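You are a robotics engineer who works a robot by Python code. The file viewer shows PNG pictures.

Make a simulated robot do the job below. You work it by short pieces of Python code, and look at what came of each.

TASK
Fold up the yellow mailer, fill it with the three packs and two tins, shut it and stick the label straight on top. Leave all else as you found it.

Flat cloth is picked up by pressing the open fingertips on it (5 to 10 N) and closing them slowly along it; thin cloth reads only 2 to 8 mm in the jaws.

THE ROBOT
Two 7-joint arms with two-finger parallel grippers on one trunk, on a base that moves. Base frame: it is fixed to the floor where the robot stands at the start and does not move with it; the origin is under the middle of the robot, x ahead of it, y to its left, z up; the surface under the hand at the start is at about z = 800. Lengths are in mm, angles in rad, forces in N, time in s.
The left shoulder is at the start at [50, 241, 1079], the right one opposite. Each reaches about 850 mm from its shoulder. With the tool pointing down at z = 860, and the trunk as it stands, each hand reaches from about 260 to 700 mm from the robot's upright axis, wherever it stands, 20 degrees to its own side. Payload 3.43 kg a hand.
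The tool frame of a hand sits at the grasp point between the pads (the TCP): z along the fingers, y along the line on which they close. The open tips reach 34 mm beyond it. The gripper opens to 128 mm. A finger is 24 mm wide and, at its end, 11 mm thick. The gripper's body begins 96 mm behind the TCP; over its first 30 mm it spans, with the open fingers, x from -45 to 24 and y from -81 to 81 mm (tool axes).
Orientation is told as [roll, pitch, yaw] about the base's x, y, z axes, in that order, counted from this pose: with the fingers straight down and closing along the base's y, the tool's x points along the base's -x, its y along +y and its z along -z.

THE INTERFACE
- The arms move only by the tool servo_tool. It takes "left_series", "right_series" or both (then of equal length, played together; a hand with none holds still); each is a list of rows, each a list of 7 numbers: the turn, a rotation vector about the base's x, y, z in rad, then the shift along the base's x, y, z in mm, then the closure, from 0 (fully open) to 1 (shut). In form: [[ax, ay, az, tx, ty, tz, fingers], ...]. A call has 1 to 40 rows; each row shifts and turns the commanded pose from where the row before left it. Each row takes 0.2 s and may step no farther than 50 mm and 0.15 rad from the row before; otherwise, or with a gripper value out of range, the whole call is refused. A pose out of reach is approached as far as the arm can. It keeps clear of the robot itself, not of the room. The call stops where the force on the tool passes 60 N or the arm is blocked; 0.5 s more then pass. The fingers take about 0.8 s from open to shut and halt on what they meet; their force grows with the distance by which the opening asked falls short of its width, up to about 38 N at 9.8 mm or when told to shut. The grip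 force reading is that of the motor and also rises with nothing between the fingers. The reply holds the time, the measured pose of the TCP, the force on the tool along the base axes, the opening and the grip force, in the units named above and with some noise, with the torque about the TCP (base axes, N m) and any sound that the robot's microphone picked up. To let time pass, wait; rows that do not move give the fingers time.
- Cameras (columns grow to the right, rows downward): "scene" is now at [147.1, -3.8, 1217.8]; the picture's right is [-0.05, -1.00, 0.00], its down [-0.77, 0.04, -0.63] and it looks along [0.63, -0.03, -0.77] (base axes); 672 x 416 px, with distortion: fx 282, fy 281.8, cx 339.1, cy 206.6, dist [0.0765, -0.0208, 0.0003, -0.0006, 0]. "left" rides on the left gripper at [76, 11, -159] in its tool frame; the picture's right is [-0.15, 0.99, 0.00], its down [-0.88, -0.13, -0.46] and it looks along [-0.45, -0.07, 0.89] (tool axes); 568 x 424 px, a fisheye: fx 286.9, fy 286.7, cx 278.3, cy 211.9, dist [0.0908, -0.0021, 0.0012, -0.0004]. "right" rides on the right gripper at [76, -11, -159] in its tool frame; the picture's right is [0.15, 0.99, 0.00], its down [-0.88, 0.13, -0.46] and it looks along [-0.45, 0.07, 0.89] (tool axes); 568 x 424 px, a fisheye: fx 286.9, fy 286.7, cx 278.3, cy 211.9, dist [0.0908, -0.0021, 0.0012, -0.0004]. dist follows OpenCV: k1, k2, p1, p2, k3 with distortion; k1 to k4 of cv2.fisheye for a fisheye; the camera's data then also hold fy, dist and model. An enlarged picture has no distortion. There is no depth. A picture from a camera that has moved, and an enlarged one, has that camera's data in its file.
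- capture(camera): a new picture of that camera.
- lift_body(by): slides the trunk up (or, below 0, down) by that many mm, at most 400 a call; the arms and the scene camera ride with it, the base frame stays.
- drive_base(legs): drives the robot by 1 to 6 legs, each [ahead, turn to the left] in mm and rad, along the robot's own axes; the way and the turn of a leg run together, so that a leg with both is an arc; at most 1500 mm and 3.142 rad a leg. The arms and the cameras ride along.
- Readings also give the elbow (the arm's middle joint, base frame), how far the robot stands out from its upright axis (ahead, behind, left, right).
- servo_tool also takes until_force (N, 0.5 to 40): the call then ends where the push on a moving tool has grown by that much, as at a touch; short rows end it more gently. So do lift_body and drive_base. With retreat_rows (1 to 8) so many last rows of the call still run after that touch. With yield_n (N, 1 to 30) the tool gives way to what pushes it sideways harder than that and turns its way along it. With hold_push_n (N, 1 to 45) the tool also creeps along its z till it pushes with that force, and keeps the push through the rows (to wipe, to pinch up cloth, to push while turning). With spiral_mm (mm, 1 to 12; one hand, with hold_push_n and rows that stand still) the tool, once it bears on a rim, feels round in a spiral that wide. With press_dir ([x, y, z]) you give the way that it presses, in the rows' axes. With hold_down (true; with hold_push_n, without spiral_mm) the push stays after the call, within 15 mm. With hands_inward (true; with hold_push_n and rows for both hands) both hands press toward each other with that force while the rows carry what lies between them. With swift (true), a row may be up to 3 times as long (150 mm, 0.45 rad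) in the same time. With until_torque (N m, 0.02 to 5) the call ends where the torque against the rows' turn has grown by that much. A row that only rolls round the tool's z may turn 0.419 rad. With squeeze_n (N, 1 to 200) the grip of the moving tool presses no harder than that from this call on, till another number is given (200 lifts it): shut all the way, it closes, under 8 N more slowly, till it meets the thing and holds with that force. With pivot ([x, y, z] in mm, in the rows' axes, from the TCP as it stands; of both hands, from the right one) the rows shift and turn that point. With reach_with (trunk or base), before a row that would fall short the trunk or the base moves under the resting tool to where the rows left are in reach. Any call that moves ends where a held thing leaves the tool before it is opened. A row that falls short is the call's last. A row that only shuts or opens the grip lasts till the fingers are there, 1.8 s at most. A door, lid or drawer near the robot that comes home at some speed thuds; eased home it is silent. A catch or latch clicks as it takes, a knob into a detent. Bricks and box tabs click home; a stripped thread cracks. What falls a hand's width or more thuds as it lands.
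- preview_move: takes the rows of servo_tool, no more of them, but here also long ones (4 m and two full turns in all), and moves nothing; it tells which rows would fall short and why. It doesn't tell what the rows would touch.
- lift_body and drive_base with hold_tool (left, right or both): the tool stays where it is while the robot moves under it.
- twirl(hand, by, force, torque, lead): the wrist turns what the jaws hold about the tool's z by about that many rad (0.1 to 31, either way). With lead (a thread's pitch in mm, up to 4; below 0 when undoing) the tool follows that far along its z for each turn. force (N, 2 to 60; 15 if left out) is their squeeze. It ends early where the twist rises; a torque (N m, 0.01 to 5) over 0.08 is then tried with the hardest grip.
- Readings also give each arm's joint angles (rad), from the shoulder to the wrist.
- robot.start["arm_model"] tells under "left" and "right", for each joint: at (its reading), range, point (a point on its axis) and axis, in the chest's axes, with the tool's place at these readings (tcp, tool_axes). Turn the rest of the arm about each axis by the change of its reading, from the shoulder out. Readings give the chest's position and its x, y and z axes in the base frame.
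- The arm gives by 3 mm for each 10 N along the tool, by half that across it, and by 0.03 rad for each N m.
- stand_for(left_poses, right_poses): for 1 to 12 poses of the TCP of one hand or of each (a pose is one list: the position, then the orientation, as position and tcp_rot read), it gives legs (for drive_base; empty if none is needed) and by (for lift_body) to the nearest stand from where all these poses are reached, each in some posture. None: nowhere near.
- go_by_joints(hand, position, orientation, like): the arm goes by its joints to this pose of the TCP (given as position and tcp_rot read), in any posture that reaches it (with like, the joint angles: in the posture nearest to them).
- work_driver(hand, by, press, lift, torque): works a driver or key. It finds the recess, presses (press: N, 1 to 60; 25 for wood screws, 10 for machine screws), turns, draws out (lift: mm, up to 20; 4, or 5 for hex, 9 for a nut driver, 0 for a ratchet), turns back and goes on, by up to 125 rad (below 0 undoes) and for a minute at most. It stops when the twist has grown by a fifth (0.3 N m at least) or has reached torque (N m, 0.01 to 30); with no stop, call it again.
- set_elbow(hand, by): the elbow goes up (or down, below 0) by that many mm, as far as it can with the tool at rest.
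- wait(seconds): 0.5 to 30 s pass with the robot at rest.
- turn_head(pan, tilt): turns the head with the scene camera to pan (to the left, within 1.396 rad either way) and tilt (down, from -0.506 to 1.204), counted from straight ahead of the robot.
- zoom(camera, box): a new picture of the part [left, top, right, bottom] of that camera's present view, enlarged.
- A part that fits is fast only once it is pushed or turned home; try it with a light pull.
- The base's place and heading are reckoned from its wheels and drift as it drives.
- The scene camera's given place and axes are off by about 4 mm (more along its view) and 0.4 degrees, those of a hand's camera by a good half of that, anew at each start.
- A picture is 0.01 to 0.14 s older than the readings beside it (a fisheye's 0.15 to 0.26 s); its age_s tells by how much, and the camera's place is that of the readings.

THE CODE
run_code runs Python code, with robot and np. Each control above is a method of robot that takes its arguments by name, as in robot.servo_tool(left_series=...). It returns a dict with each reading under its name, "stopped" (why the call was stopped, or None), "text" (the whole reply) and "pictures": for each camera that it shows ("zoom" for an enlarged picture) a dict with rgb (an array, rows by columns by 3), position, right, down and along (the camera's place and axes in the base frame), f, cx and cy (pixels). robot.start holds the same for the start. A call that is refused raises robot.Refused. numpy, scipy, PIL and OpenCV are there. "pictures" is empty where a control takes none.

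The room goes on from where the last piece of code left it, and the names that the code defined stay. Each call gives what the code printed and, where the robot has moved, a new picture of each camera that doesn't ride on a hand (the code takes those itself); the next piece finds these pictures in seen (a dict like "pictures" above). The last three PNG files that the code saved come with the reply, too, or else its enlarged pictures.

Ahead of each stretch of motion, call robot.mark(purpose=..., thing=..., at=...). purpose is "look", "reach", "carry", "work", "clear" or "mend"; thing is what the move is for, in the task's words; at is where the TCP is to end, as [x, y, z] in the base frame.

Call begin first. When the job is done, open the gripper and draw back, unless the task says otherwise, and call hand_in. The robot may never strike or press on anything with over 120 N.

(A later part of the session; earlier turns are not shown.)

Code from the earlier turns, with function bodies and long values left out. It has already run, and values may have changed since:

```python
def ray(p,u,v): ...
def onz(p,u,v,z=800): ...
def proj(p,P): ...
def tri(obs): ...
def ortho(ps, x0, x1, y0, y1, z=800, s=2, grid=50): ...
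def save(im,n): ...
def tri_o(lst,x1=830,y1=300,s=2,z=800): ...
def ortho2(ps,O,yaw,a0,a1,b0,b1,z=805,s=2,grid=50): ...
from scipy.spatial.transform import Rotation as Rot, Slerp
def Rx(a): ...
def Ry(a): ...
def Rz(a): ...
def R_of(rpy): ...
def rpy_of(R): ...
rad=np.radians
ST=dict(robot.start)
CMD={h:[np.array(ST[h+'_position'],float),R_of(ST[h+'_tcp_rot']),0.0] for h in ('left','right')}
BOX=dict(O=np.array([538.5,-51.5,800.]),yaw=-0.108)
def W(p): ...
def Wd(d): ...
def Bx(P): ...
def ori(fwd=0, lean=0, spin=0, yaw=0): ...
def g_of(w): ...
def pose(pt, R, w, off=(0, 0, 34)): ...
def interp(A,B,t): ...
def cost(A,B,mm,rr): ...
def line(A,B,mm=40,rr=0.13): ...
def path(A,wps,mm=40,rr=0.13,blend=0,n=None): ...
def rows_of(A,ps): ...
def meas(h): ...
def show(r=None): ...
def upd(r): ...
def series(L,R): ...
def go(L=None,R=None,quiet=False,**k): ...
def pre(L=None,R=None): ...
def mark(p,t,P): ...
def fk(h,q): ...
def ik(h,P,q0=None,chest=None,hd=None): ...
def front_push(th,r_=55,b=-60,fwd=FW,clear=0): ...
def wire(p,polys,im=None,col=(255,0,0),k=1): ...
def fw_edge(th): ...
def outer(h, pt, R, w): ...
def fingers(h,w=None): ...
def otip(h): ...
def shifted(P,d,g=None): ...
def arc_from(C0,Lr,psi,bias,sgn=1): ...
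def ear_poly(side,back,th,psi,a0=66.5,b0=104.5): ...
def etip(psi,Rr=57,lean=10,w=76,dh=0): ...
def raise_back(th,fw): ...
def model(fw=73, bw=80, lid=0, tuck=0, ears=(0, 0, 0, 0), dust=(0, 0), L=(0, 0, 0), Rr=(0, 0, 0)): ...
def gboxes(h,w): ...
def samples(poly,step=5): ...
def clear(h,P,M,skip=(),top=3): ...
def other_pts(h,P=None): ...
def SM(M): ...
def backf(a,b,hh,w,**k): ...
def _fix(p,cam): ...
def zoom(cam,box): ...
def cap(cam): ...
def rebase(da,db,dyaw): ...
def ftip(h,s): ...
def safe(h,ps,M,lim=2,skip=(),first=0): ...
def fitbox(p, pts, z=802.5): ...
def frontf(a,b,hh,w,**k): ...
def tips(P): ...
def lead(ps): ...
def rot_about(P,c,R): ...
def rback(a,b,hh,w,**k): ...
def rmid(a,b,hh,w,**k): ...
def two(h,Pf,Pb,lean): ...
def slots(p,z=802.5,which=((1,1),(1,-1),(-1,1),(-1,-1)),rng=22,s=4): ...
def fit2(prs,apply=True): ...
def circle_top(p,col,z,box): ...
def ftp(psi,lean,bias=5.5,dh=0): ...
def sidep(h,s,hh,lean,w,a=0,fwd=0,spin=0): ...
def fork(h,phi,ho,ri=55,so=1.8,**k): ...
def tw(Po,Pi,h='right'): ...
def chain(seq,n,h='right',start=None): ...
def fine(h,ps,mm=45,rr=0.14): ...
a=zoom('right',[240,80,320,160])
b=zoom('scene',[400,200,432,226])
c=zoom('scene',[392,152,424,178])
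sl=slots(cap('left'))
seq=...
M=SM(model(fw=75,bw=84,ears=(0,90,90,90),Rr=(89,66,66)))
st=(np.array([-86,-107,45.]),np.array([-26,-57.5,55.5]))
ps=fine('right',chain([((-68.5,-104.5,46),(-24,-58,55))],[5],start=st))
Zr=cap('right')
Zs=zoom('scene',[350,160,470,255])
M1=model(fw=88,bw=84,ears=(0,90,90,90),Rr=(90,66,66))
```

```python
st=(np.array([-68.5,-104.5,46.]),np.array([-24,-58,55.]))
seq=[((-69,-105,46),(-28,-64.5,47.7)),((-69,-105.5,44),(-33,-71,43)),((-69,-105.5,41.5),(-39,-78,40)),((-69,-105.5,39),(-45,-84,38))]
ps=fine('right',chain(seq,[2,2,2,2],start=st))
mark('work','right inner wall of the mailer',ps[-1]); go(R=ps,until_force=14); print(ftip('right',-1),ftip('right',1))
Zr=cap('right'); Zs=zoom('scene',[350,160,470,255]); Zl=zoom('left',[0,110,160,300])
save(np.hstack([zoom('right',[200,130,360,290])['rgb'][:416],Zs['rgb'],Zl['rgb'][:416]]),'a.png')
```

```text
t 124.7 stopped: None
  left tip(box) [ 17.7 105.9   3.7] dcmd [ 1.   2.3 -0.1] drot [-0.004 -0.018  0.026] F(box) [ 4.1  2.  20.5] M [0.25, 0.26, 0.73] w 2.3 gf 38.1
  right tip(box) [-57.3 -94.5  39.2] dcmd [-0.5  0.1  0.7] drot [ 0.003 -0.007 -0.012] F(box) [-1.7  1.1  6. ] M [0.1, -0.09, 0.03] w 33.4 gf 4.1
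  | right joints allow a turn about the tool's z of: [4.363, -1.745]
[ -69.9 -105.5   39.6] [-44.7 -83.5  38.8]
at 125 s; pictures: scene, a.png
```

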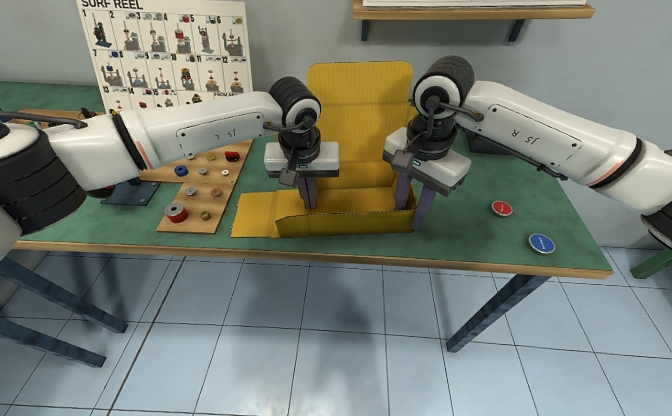

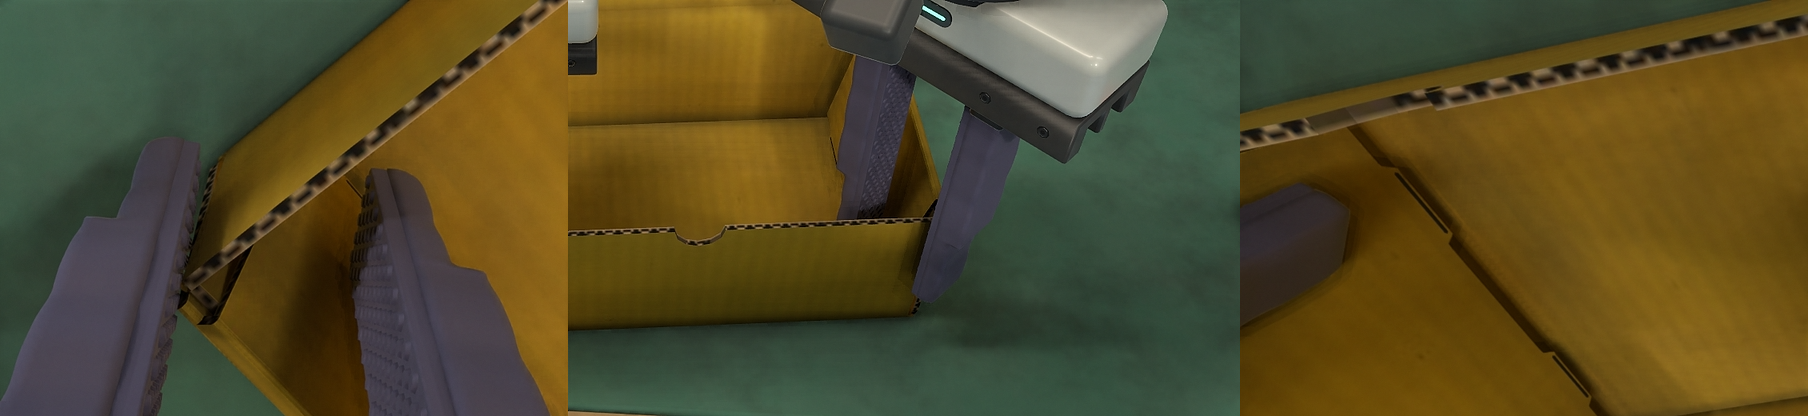

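```python
st=(np.array([-69,-105.5,39.]),np.array([-45,-84,38.]))
ps=fine('right',chain([((-69,-105.5,38.3),(-48.5,-87.5,37.5)),((-69,-105.5,37.7),(-51.5,-90.5,37)),((-68.5,-105,37.2),(-54,-92.5,36.6))],[1,1,1],start=st))
go(R=ps+[ps[-1]],until_force=16); print(ftip('right',-1),ftip('right',1))
Zs=zoom('scene',[350,160,470,255]); Zl=zoom('left',[0,110,160,300])
save(np.hstack([zoom('right',[200,130,360,290])['rgb'][:416],Zs['rgb'],Zl['rgb'][:416]]),'a.png')
```

```text
t 125.9 stopped: None
  left tip(box) [ 17.7 105.7   3.7] dcmd [ 1.   2.1 -0.1] drot [-0.002 -0.018  0.02 ] F(box) [ 7.2  2.9 20.7] M [0.15, 1.1, 0.48] w 2.4 gf 38.0
  right tip(box) [-60.8 -97.2  38.8] dcmd [0.1 1.1 1.9] drot [ 0.015 -0.01  -0.007] F(box) [-1.8  0.4  5.2] M [0.43, -0.16, 0.24] w 23.4 gf 14.7
  | right joints allow a turn about the tool's z of: [4.363, -1.745]
[ -69.8 -104.7   39. ] [-51.9 -89.6  38.6]
at 127 s; pictures: scene, a.png
```

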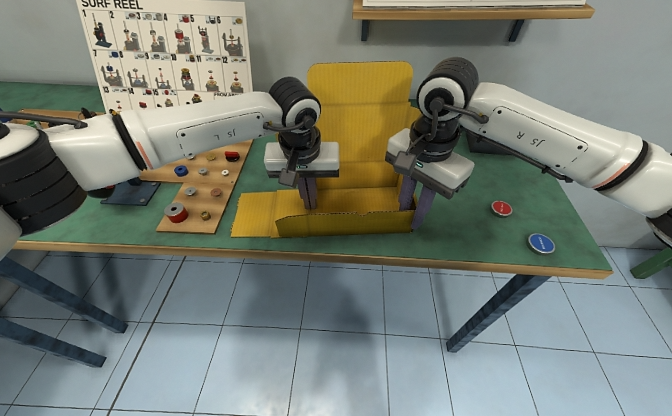

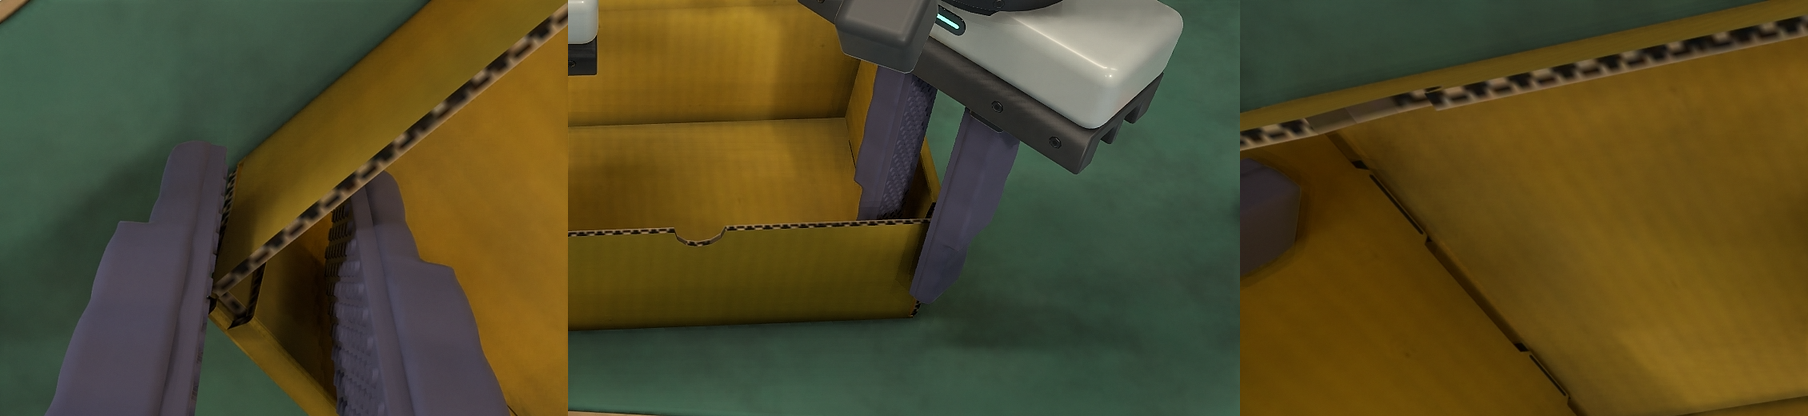

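```python
a=zoom('left',[30,165,85,230]); b=zoom('left',[65,250,115,310]); c=zoom('right',[245,215,295,265]); d=zoom('scene',[388,175,412,215])
save(np.hstack([a['rgb'],b['rgb'],c['rgb']]),'a.png'); save(d['rgb'],'b.png')
```

```text
at 127 s; pictures: a.png, b.png
```

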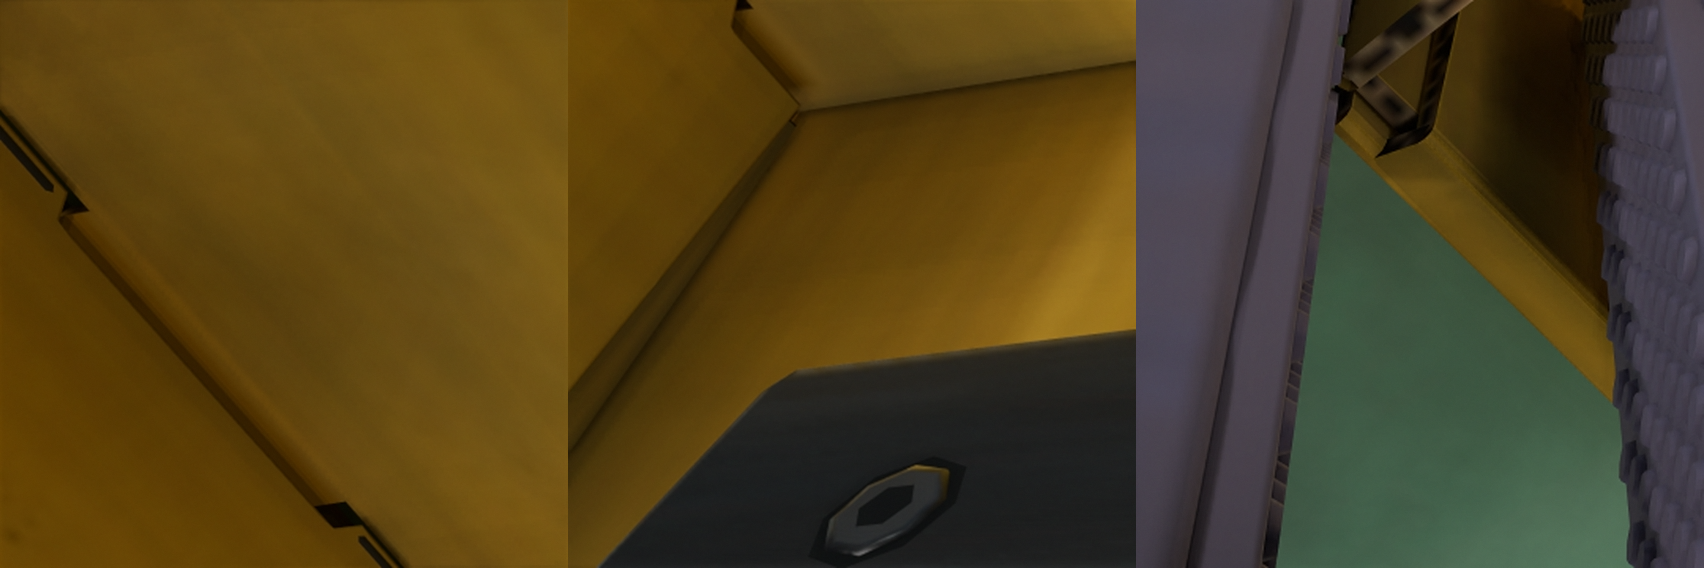

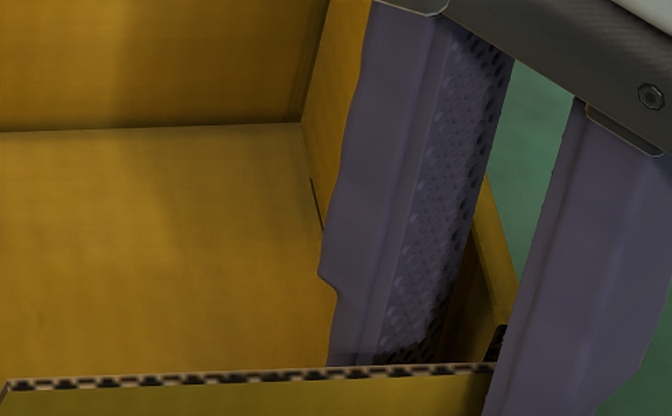

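```python
c=CMD['right']
ps=[shifted(c,[0,0,-d]) for d in (2,4,6,8,10,12)]
mark('work','right inner wall of the mailer (press tabs home)',ps[-1])
r=go(R=ps,until_force=32); print(ftip('right',-1),ftip('right',1))
a=zoom('left',[30,165,85,230]); c_=zoom('right',[245,215,295,265])
save(np.hstack([a['rgb'],c_['rgb']]),'a.png')
```

```text
t 128.4 stopped: None
  left tip(box) [ 17.6 105.7   3.8] dcmd [0.9 2.1 0. ] drot [-0.002 -0.018  0.02 ] F(box) [ 9.8  1.  19.3] M [0.37, 0.67, 0.59] w 2.4 gf 37.9
  right tip(box) [-62.1 -97.2  38.8] dcmd [-1.2  1.6 13.9] drot [-0.002 -0.011 -0.017] F(box) [-7.3 -3.8 29.4] M [-0.06, 0.11, 0.02] w 21.7 gf 7.8
  | right joints allow a turn about the tool's z of: [4.363, -1.745]
[ -70.5 -104.2   39.1] [-53.8 -90.3  38.6]
at 128 s; pictures: scene, a.png
```

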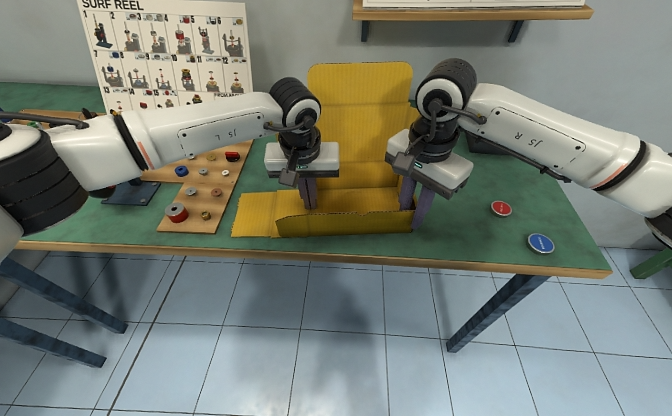

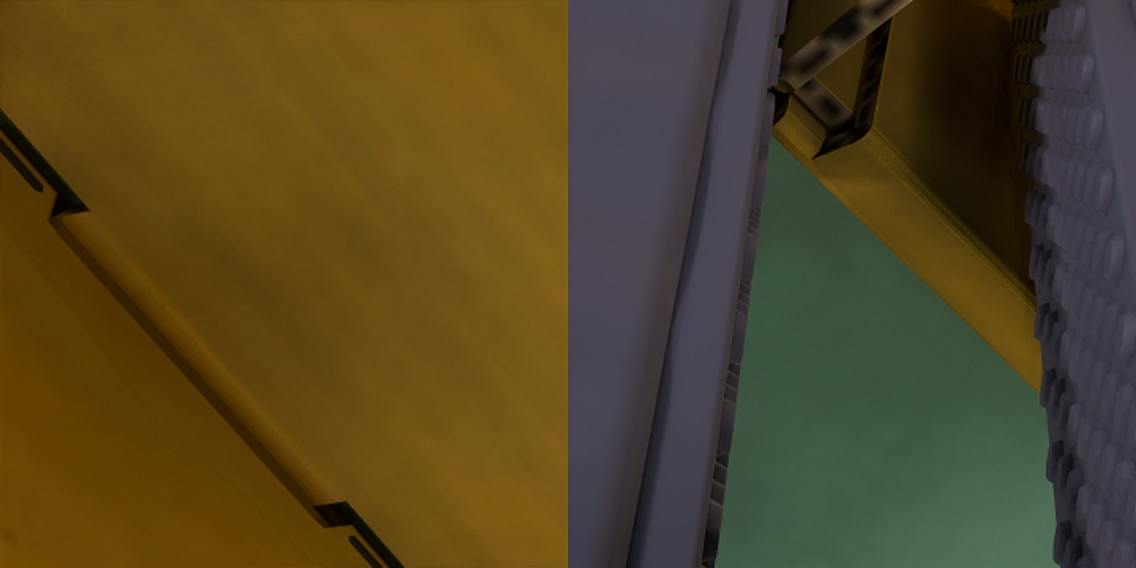

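```python
mark('mend','back wall of the mailer',shifted(CMD['left'],[0,0,12]))
go(R=[shifted(CMD['right'],[0,0,9])],quiet=True)
l=CMD['left']
go(L=[shifted(l,[0,0,3],g_of(9)),shifted(l,[0,0,6],g_of(9)),shifted(l,[0,0,12],g_of(9)),shifted(l,[0,0,17],g_of(9))])
Zs=zoom('scene',[250,50,520,260]); Zl=cap('left')
M1=model(fw=88,bw=84,ears=(0,90,90,90),Rr=(90,60,120))
save(wire(Zs,list(M1.values()),k=2),'a.png')
save(np.hstack([zoom('left',[20,150,130,310])['rgb'],zoom('right',[245,215,295,265])['rgb']]),'b.png')
```

```text
t 130.6 stopped: None
  left tip(box) [ 15.2 103.7   9.5] dcmd [ -1.6   0.2 -11.3] drot [-0.002 -0.019  0.003] F(box) [-0.3 -0.1  0.4] M [0.04, 0.02, 0.03] w 8.6 gf 0.1
  right tip(box) [-62.  -97.1  38.9] dcmd [-0.8  1.6  5. ] drot [ 0.002 -0.004 -0.017] F(box) [-5.  -1.3 12.8] M [0.05, 0.0, -0.01] w 21.3 gf 7.2
  | left joints allow a turn about the tool's z of: [0.873, -5.585]
at 131 s; pictures: scene, a.png, b.png
```

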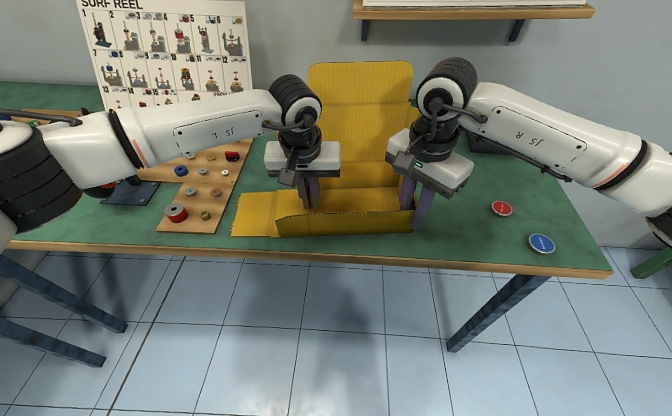

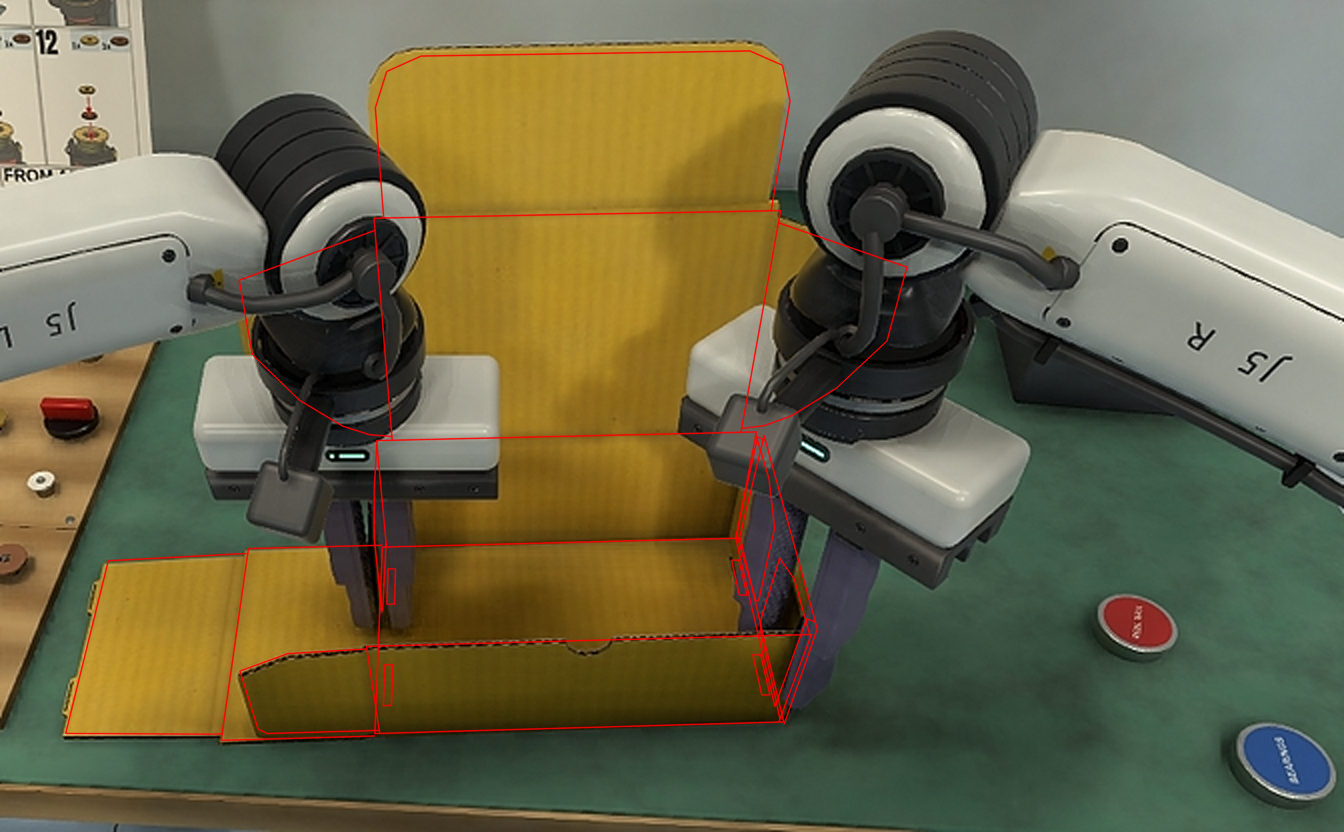

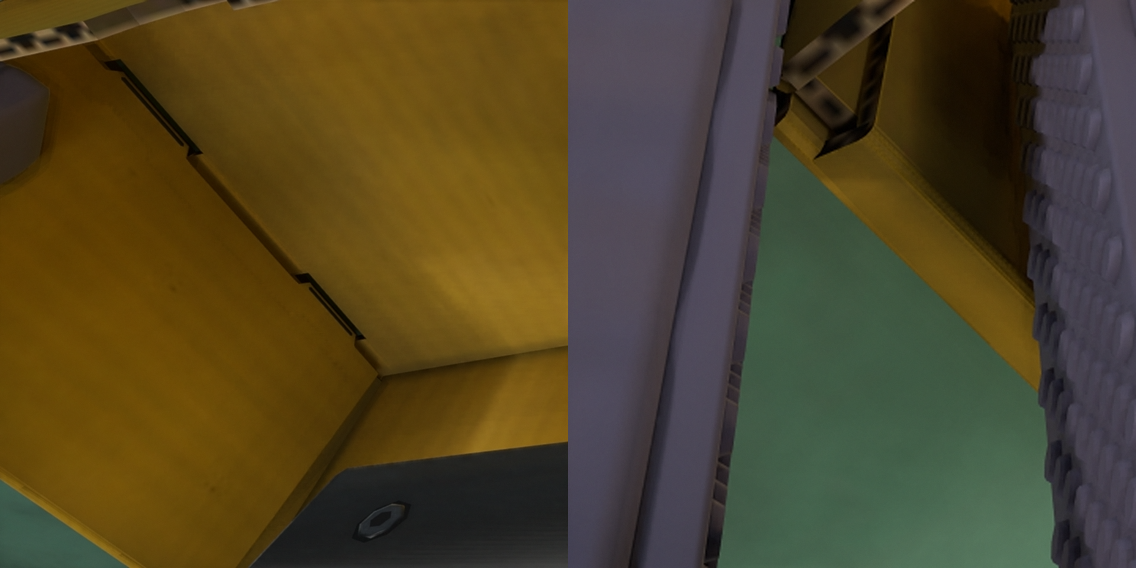

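```python
CMD['left']=meas('left'); l=CMD['left']
l1=shifted(l,[1,1,4]); go(L=[l1],quiet=True); go(L=[shifted(l1,[0,0,0],1.0)],quiet=True)
cw=W([66,0,1.3]); ax=Wd([0,1,0]); l=CMD['left']
ps=[rot_about(l,cw,Rot.from_rotvec(-rad(d)*ax).as_matrix()) for d in (2.5,5,7.5)]
mark('work','back wall of the mailer',ps[-1])
go(L=ps)
Zs=zoom('scene',[250,50,520,260])
M1=model(fw=88,bw=89,ears=(0,90,90,90),Rr=(90,90,90))
save(wire(Zs,list(M1.values()),k=2),'a.png')
save(np.hstack([zoom('left',[20,150,130,310])['rgb'],zoom('right',[245,215,295,265])['rgb']]),'b.png')
```

```text
t 133.0 stopped: None
  left tip(box) [ 18.8 105.4  10.8] dcmd [3.9 0.7 3.9] drot [-0.003  0.005  0.012] F(box) [5.  5.2 8.2] M [0.03, 0.29, 0.31] w 2.3 gf 38.0
  right tip(box) [-62.  -97.1  38.9] dcmd [-0.7  1.6  5. ] drot [ 0.001 -0.001 -0.014] F(box) [-5.7 -2.1 13.7] M [0.09, 0.12, 0.05] w 21.2 gf 6.7
  | left joints allow a turn about the tool's z of: [1.047, -5.411]
at 133 s; pictures: scene, a.png, b.png
```

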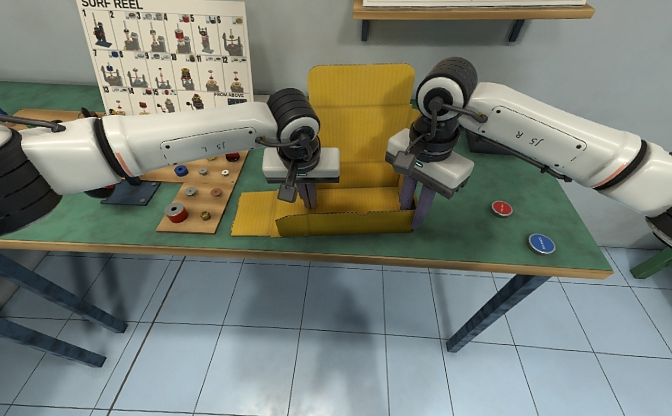

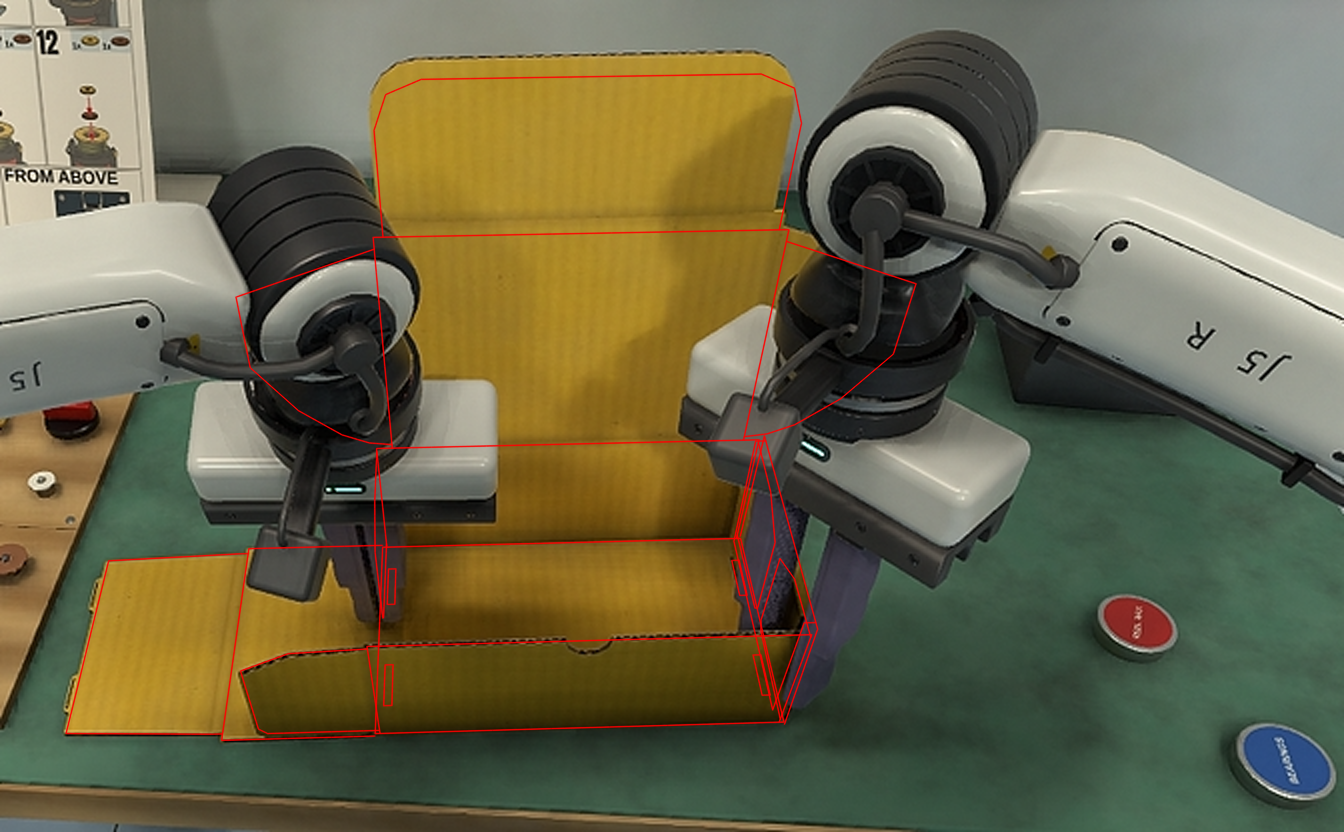

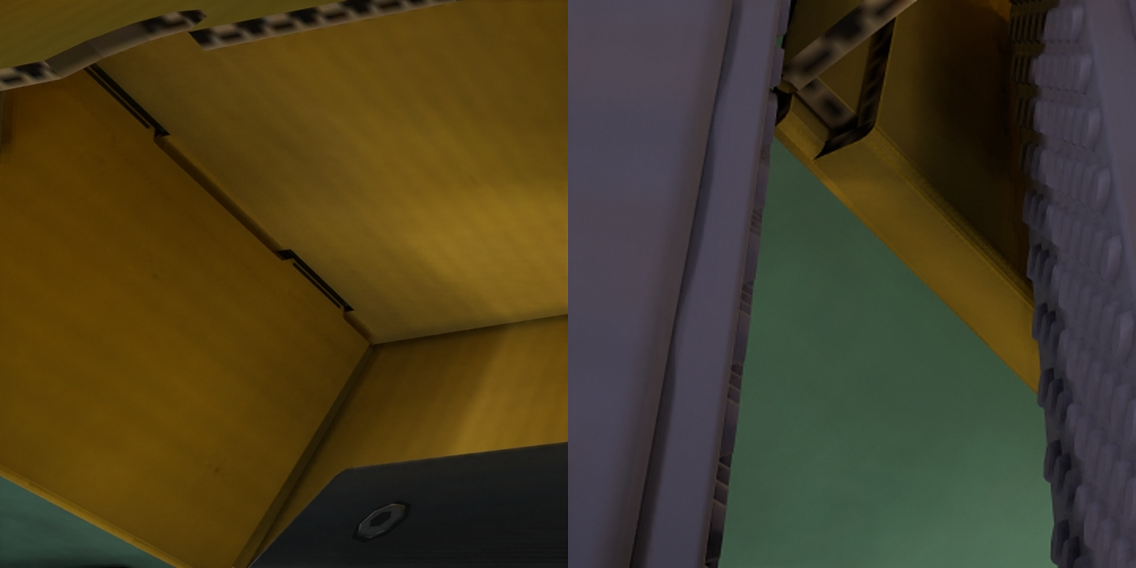

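```python
import inspect
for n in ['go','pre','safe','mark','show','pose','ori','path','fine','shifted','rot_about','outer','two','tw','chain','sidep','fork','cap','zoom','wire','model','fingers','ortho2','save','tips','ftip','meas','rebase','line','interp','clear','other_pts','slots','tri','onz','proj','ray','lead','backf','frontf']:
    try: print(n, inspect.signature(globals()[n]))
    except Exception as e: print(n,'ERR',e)
print(BOX)
print(ST.keys())
ps=cap('scene'); pl=cap('left'); pr=cap('right')
save(ps['rgb'],'s.png'); save(pl['rgb'],'l.png'); save(pr['rgb'],'r.png')
print(tips('left'),tips('right'))
```

```text
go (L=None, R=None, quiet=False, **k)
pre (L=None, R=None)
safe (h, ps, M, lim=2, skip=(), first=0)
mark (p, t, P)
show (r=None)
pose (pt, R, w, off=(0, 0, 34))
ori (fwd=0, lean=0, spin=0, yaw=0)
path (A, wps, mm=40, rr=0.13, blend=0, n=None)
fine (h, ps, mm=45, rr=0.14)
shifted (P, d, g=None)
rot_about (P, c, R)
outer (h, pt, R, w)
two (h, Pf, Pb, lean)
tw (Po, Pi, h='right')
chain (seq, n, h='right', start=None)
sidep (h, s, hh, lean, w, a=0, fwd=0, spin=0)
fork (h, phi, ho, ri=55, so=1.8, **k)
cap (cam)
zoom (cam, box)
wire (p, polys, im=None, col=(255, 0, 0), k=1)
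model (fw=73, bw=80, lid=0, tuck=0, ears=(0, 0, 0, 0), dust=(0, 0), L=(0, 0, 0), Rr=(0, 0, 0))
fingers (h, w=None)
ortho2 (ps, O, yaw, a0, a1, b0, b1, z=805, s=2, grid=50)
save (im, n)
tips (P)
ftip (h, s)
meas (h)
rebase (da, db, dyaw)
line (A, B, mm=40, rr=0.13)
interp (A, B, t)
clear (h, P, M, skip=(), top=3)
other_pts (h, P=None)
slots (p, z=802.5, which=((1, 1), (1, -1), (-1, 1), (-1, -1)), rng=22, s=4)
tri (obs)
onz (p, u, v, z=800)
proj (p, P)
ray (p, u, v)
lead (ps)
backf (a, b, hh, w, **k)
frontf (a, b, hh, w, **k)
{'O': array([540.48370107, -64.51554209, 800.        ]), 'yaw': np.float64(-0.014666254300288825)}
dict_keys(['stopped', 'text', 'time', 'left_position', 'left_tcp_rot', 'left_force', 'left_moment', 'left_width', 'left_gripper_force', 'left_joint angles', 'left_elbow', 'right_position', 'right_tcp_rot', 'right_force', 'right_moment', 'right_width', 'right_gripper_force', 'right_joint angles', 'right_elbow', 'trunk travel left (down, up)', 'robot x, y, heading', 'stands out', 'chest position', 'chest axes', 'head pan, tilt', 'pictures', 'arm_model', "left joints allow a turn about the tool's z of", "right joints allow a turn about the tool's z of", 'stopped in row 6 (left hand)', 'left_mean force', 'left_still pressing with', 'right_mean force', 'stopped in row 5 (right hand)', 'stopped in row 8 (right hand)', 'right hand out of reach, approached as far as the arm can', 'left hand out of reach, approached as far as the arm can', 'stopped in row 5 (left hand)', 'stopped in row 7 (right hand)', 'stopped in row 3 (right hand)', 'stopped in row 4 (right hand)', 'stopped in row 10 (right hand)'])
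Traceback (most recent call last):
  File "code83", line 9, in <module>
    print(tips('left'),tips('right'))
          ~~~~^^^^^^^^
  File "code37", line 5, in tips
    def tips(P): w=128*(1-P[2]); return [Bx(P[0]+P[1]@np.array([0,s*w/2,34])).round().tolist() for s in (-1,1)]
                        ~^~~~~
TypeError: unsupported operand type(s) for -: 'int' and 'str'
at 133 s; pictures: s.png, l.png, r.png
```

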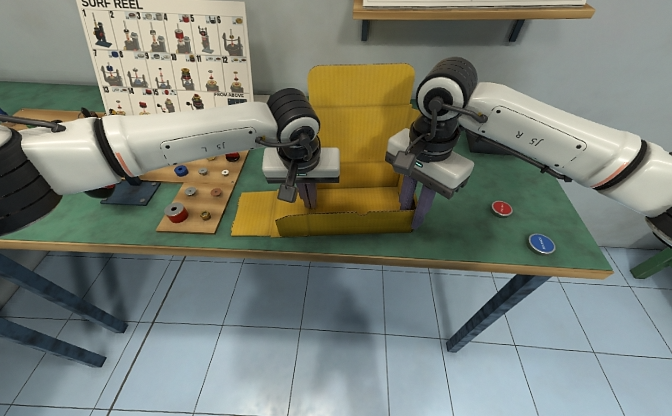

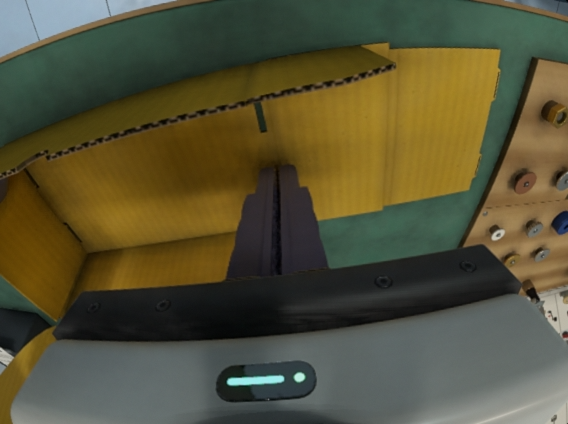

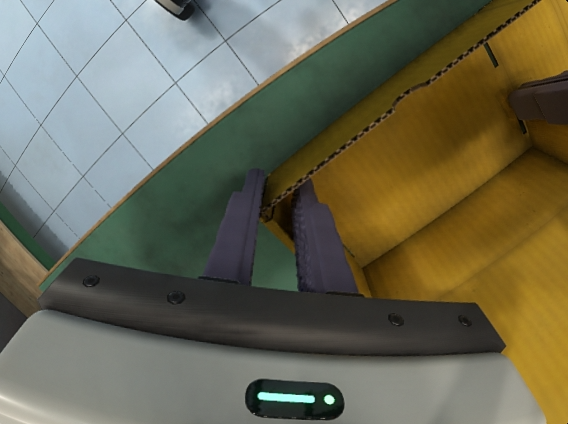

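```python
print(tips(meas('left')),tips(meas('right')))
print(tips(CMD['left']),tips(CMD['right']))
show()
z1=zoom('left',[0,130,150,330]); save(z1['rgb'],'z1.png')
z2=zoom('scene',[350,140,470,250]); save(z2['rgb'],'z2.png')
z3=zoom('right',[220,140,420,310]); save(z3['rgb'],'z3.png')
```

```text
[[19.0, 105.0, 11.0], [19.0, 105.0, 11.0]] [[-69.0, -103.0, 39.0], [-55.0, -91.0, 39.0]]
[[15.0, 105.0, 7.0], [15.0, 105.0, 7.0]] [[-69.0, -105.0, 34.0], [-54.0, -93.0, 34.0]]
t 133.0 stopped: None
  left tip(box) [ 18.8 105.4  10.8] dcmd [3.9 0.7 3.9] drot [-0.003  0.005  0.012] F(box) [5.  5.2 8.2] M [0.03, 0.29, 0.31] w 2.3 gf 38.0
  right tip(box) [-62.  -97.1  38.9] dcmd [-0.7  1.6  5. ] drot [ 0.001 -0.001 -0.014] F(box) [-5.7 -2.1 13.7] M [0.09, 0.12, 0.05] w 21.2 gf 6.7
  | left joints allow a turn about the tool's z of: [1.047, -5.411]
at 133 s; pictures: z1.png, z2.png, z3.png
```

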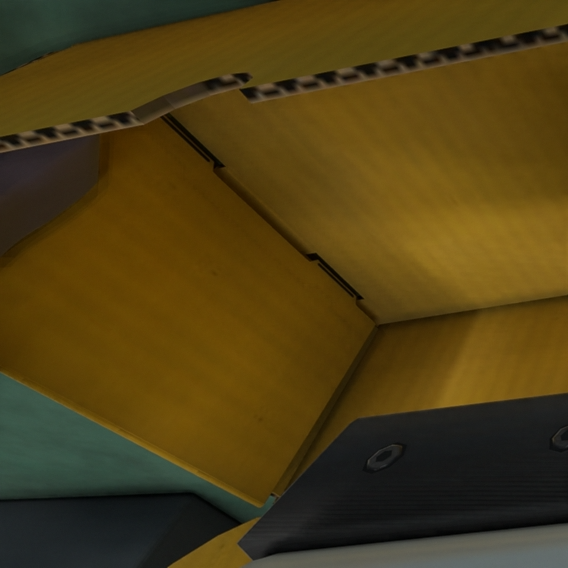

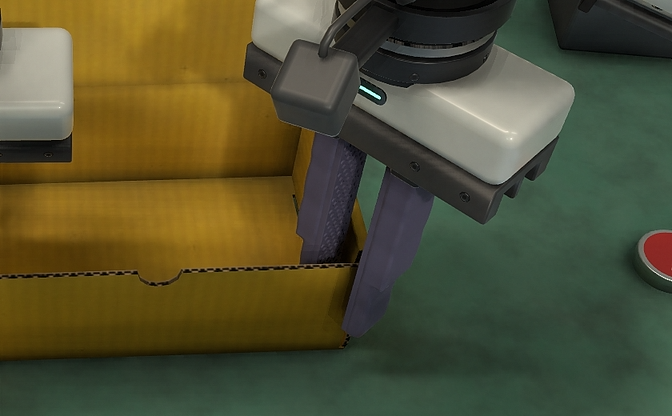

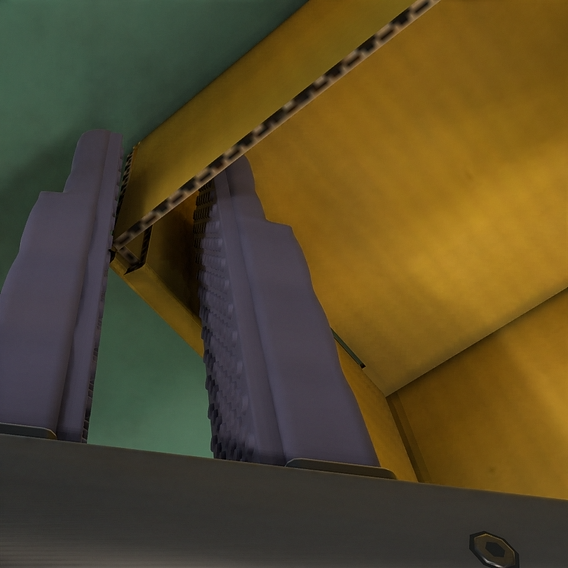

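```python
from PIL import Image
z1=zoom('left',[45,165,115,255]); 
def enh(im,g=0.55):
    x=(im.astype(float)/255)**g
    return (np.clip(x,0,1)*255).astype(np.uint8)
import cv2
save(cv2.resize(enh(z1['rgb']),None,fx=1.6,fy=1.6,interpolation=cv2.INTER_CUBIC),'z1.png')
z3=zoom('right',[320,215,390,285]); save(cv2.resize(enh(z3['rgb']),None,fx=1.6,fy=1.6,interpolation=cv2.INTER_CUBIC),'z3.png')
z2=zoom('right',[245,180,305,240]); save(cv2.resize(enh(z2['rgb']),None,fx=1.6,fy=1.6,interpolation=cv2.INTER_CUBIC),'z2.png')
```

```text
at 133 s; pictures: z1.png, z3.png, z2.png
```

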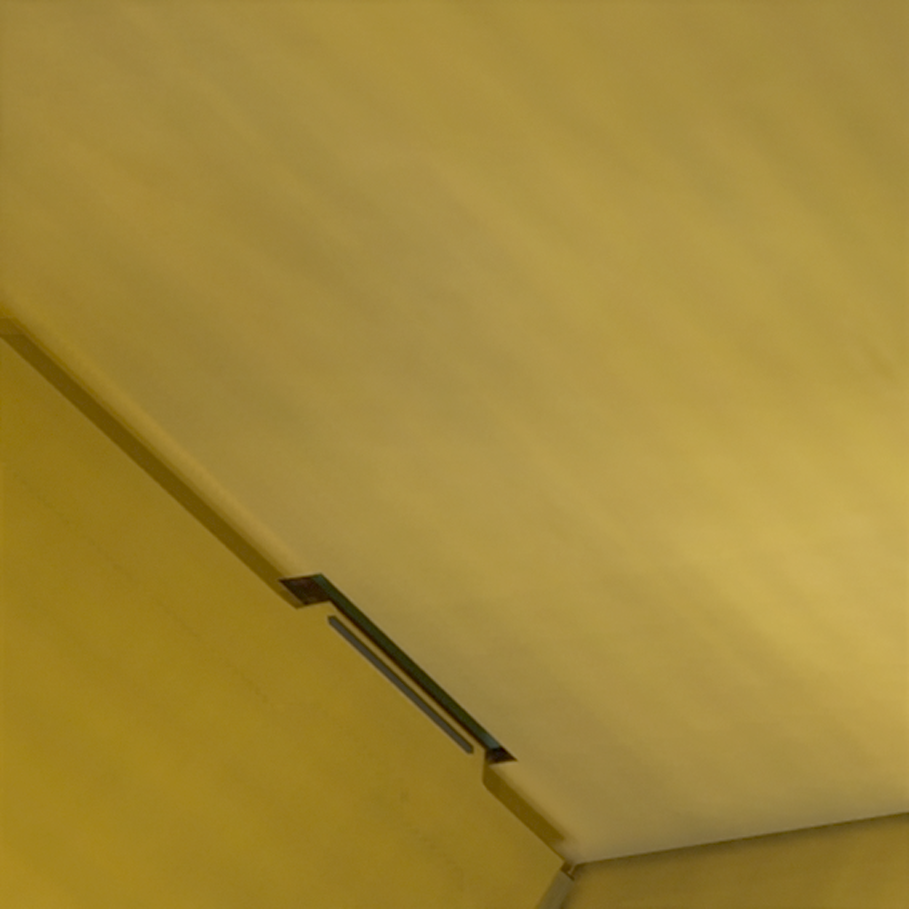

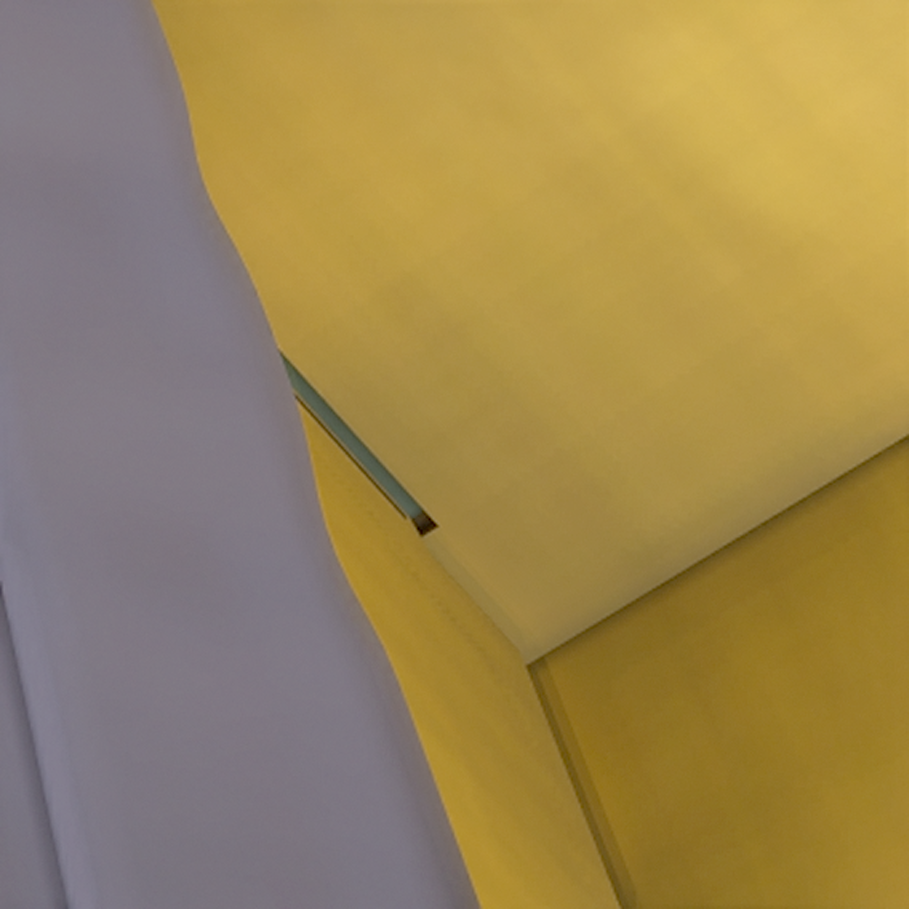

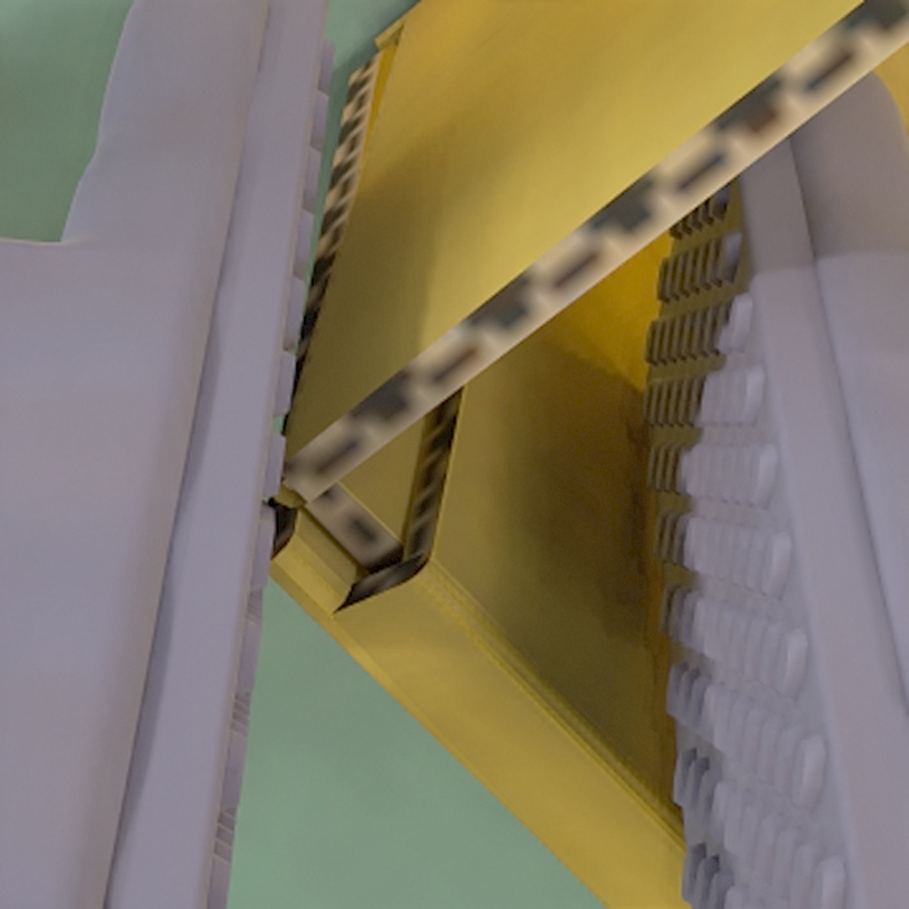

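```python
M=model(fw=88,bw=84,ears=(0,88,55,88),Rr=(90,60,120))
print(type(M), list(M.keys()) if isinstance(M,dict) else len(M))
A=meas('left')
print(Bx(A[0]), A[1].round(2))
for lean in (-70,-76,-80):
    Rl=ori(0,lean,0)
    P=pose(W(15,-101,92),Rl,0,off=(0,11,27))
    print(lean,Bx(P[0]).round(),P[1].round(2))
    try: print(clear('left',P,M))
    except Exception as e: print('E',e)
import dis
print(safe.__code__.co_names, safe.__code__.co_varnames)
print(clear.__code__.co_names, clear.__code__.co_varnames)
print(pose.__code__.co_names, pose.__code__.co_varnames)
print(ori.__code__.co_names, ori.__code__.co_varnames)
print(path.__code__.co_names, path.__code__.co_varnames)
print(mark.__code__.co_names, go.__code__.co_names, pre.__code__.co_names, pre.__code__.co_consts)
```

```text
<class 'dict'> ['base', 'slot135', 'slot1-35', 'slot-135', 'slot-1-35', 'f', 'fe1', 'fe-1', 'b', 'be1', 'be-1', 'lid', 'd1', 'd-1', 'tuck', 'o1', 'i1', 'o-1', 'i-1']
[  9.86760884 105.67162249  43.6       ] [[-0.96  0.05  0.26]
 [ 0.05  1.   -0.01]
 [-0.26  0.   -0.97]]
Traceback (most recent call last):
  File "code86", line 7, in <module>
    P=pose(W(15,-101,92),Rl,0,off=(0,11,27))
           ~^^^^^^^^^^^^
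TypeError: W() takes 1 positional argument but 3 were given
at 133 s; pictures: none, as the robot has not moved
```

```python
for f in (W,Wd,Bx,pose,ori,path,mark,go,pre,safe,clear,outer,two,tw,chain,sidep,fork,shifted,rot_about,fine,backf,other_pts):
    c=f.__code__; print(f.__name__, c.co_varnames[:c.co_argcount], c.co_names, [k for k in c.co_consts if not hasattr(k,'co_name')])
P=pose((15,-101,92),ori(0,-76,0),0,off=(0,11,27)); print(P[0],Bx(P[0]),P[1].round(2),P[2])
```

```text
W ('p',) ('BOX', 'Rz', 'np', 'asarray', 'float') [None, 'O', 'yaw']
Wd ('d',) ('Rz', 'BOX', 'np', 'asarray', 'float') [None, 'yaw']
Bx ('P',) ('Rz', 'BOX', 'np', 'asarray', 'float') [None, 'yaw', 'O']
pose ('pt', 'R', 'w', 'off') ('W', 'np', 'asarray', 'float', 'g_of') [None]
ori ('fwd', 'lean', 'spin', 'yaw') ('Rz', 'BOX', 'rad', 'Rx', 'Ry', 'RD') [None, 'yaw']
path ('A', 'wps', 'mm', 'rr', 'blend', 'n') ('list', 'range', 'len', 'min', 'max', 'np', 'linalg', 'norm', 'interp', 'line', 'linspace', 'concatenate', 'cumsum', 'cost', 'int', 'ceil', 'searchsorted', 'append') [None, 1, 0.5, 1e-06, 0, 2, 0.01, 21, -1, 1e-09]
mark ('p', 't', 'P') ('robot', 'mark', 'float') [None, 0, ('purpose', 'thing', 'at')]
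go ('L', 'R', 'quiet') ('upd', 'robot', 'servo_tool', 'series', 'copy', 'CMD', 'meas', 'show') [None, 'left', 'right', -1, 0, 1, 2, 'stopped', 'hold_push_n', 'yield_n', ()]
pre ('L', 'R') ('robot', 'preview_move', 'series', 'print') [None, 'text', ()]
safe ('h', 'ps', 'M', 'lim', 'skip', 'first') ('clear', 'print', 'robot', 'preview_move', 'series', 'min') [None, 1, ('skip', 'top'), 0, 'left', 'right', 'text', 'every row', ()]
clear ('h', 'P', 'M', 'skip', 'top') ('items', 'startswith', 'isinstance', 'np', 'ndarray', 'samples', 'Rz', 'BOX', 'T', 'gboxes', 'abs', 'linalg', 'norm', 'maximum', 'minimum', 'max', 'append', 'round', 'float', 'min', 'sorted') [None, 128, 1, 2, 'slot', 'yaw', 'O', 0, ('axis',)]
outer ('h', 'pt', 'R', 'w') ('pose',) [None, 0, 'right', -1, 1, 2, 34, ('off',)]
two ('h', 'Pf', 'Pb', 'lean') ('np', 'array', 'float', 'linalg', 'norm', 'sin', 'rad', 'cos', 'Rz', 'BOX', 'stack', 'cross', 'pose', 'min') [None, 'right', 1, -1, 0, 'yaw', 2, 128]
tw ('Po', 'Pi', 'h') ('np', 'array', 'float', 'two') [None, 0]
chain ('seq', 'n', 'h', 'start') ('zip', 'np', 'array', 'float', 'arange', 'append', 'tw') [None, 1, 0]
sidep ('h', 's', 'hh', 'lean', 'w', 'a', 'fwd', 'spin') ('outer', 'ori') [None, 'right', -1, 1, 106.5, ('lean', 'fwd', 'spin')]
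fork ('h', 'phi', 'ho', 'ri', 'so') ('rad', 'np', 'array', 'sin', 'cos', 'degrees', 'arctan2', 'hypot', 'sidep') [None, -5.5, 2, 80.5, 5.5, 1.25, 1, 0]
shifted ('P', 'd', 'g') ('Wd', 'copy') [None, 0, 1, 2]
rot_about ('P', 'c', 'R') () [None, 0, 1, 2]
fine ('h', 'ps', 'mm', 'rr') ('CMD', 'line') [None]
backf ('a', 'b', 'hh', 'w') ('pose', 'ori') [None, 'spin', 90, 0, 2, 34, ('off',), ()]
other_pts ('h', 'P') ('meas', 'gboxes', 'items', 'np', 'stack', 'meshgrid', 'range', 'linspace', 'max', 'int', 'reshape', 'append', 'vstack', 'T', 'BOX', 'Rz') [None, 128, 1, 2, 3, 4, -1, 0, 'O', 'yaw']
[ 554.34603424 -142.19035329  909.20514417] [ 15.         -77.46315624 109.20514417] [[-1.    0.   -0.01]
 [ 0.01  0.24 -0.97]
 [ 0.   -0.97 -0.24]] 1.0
at 133 s; pictures: none, as the robot has not moved
```

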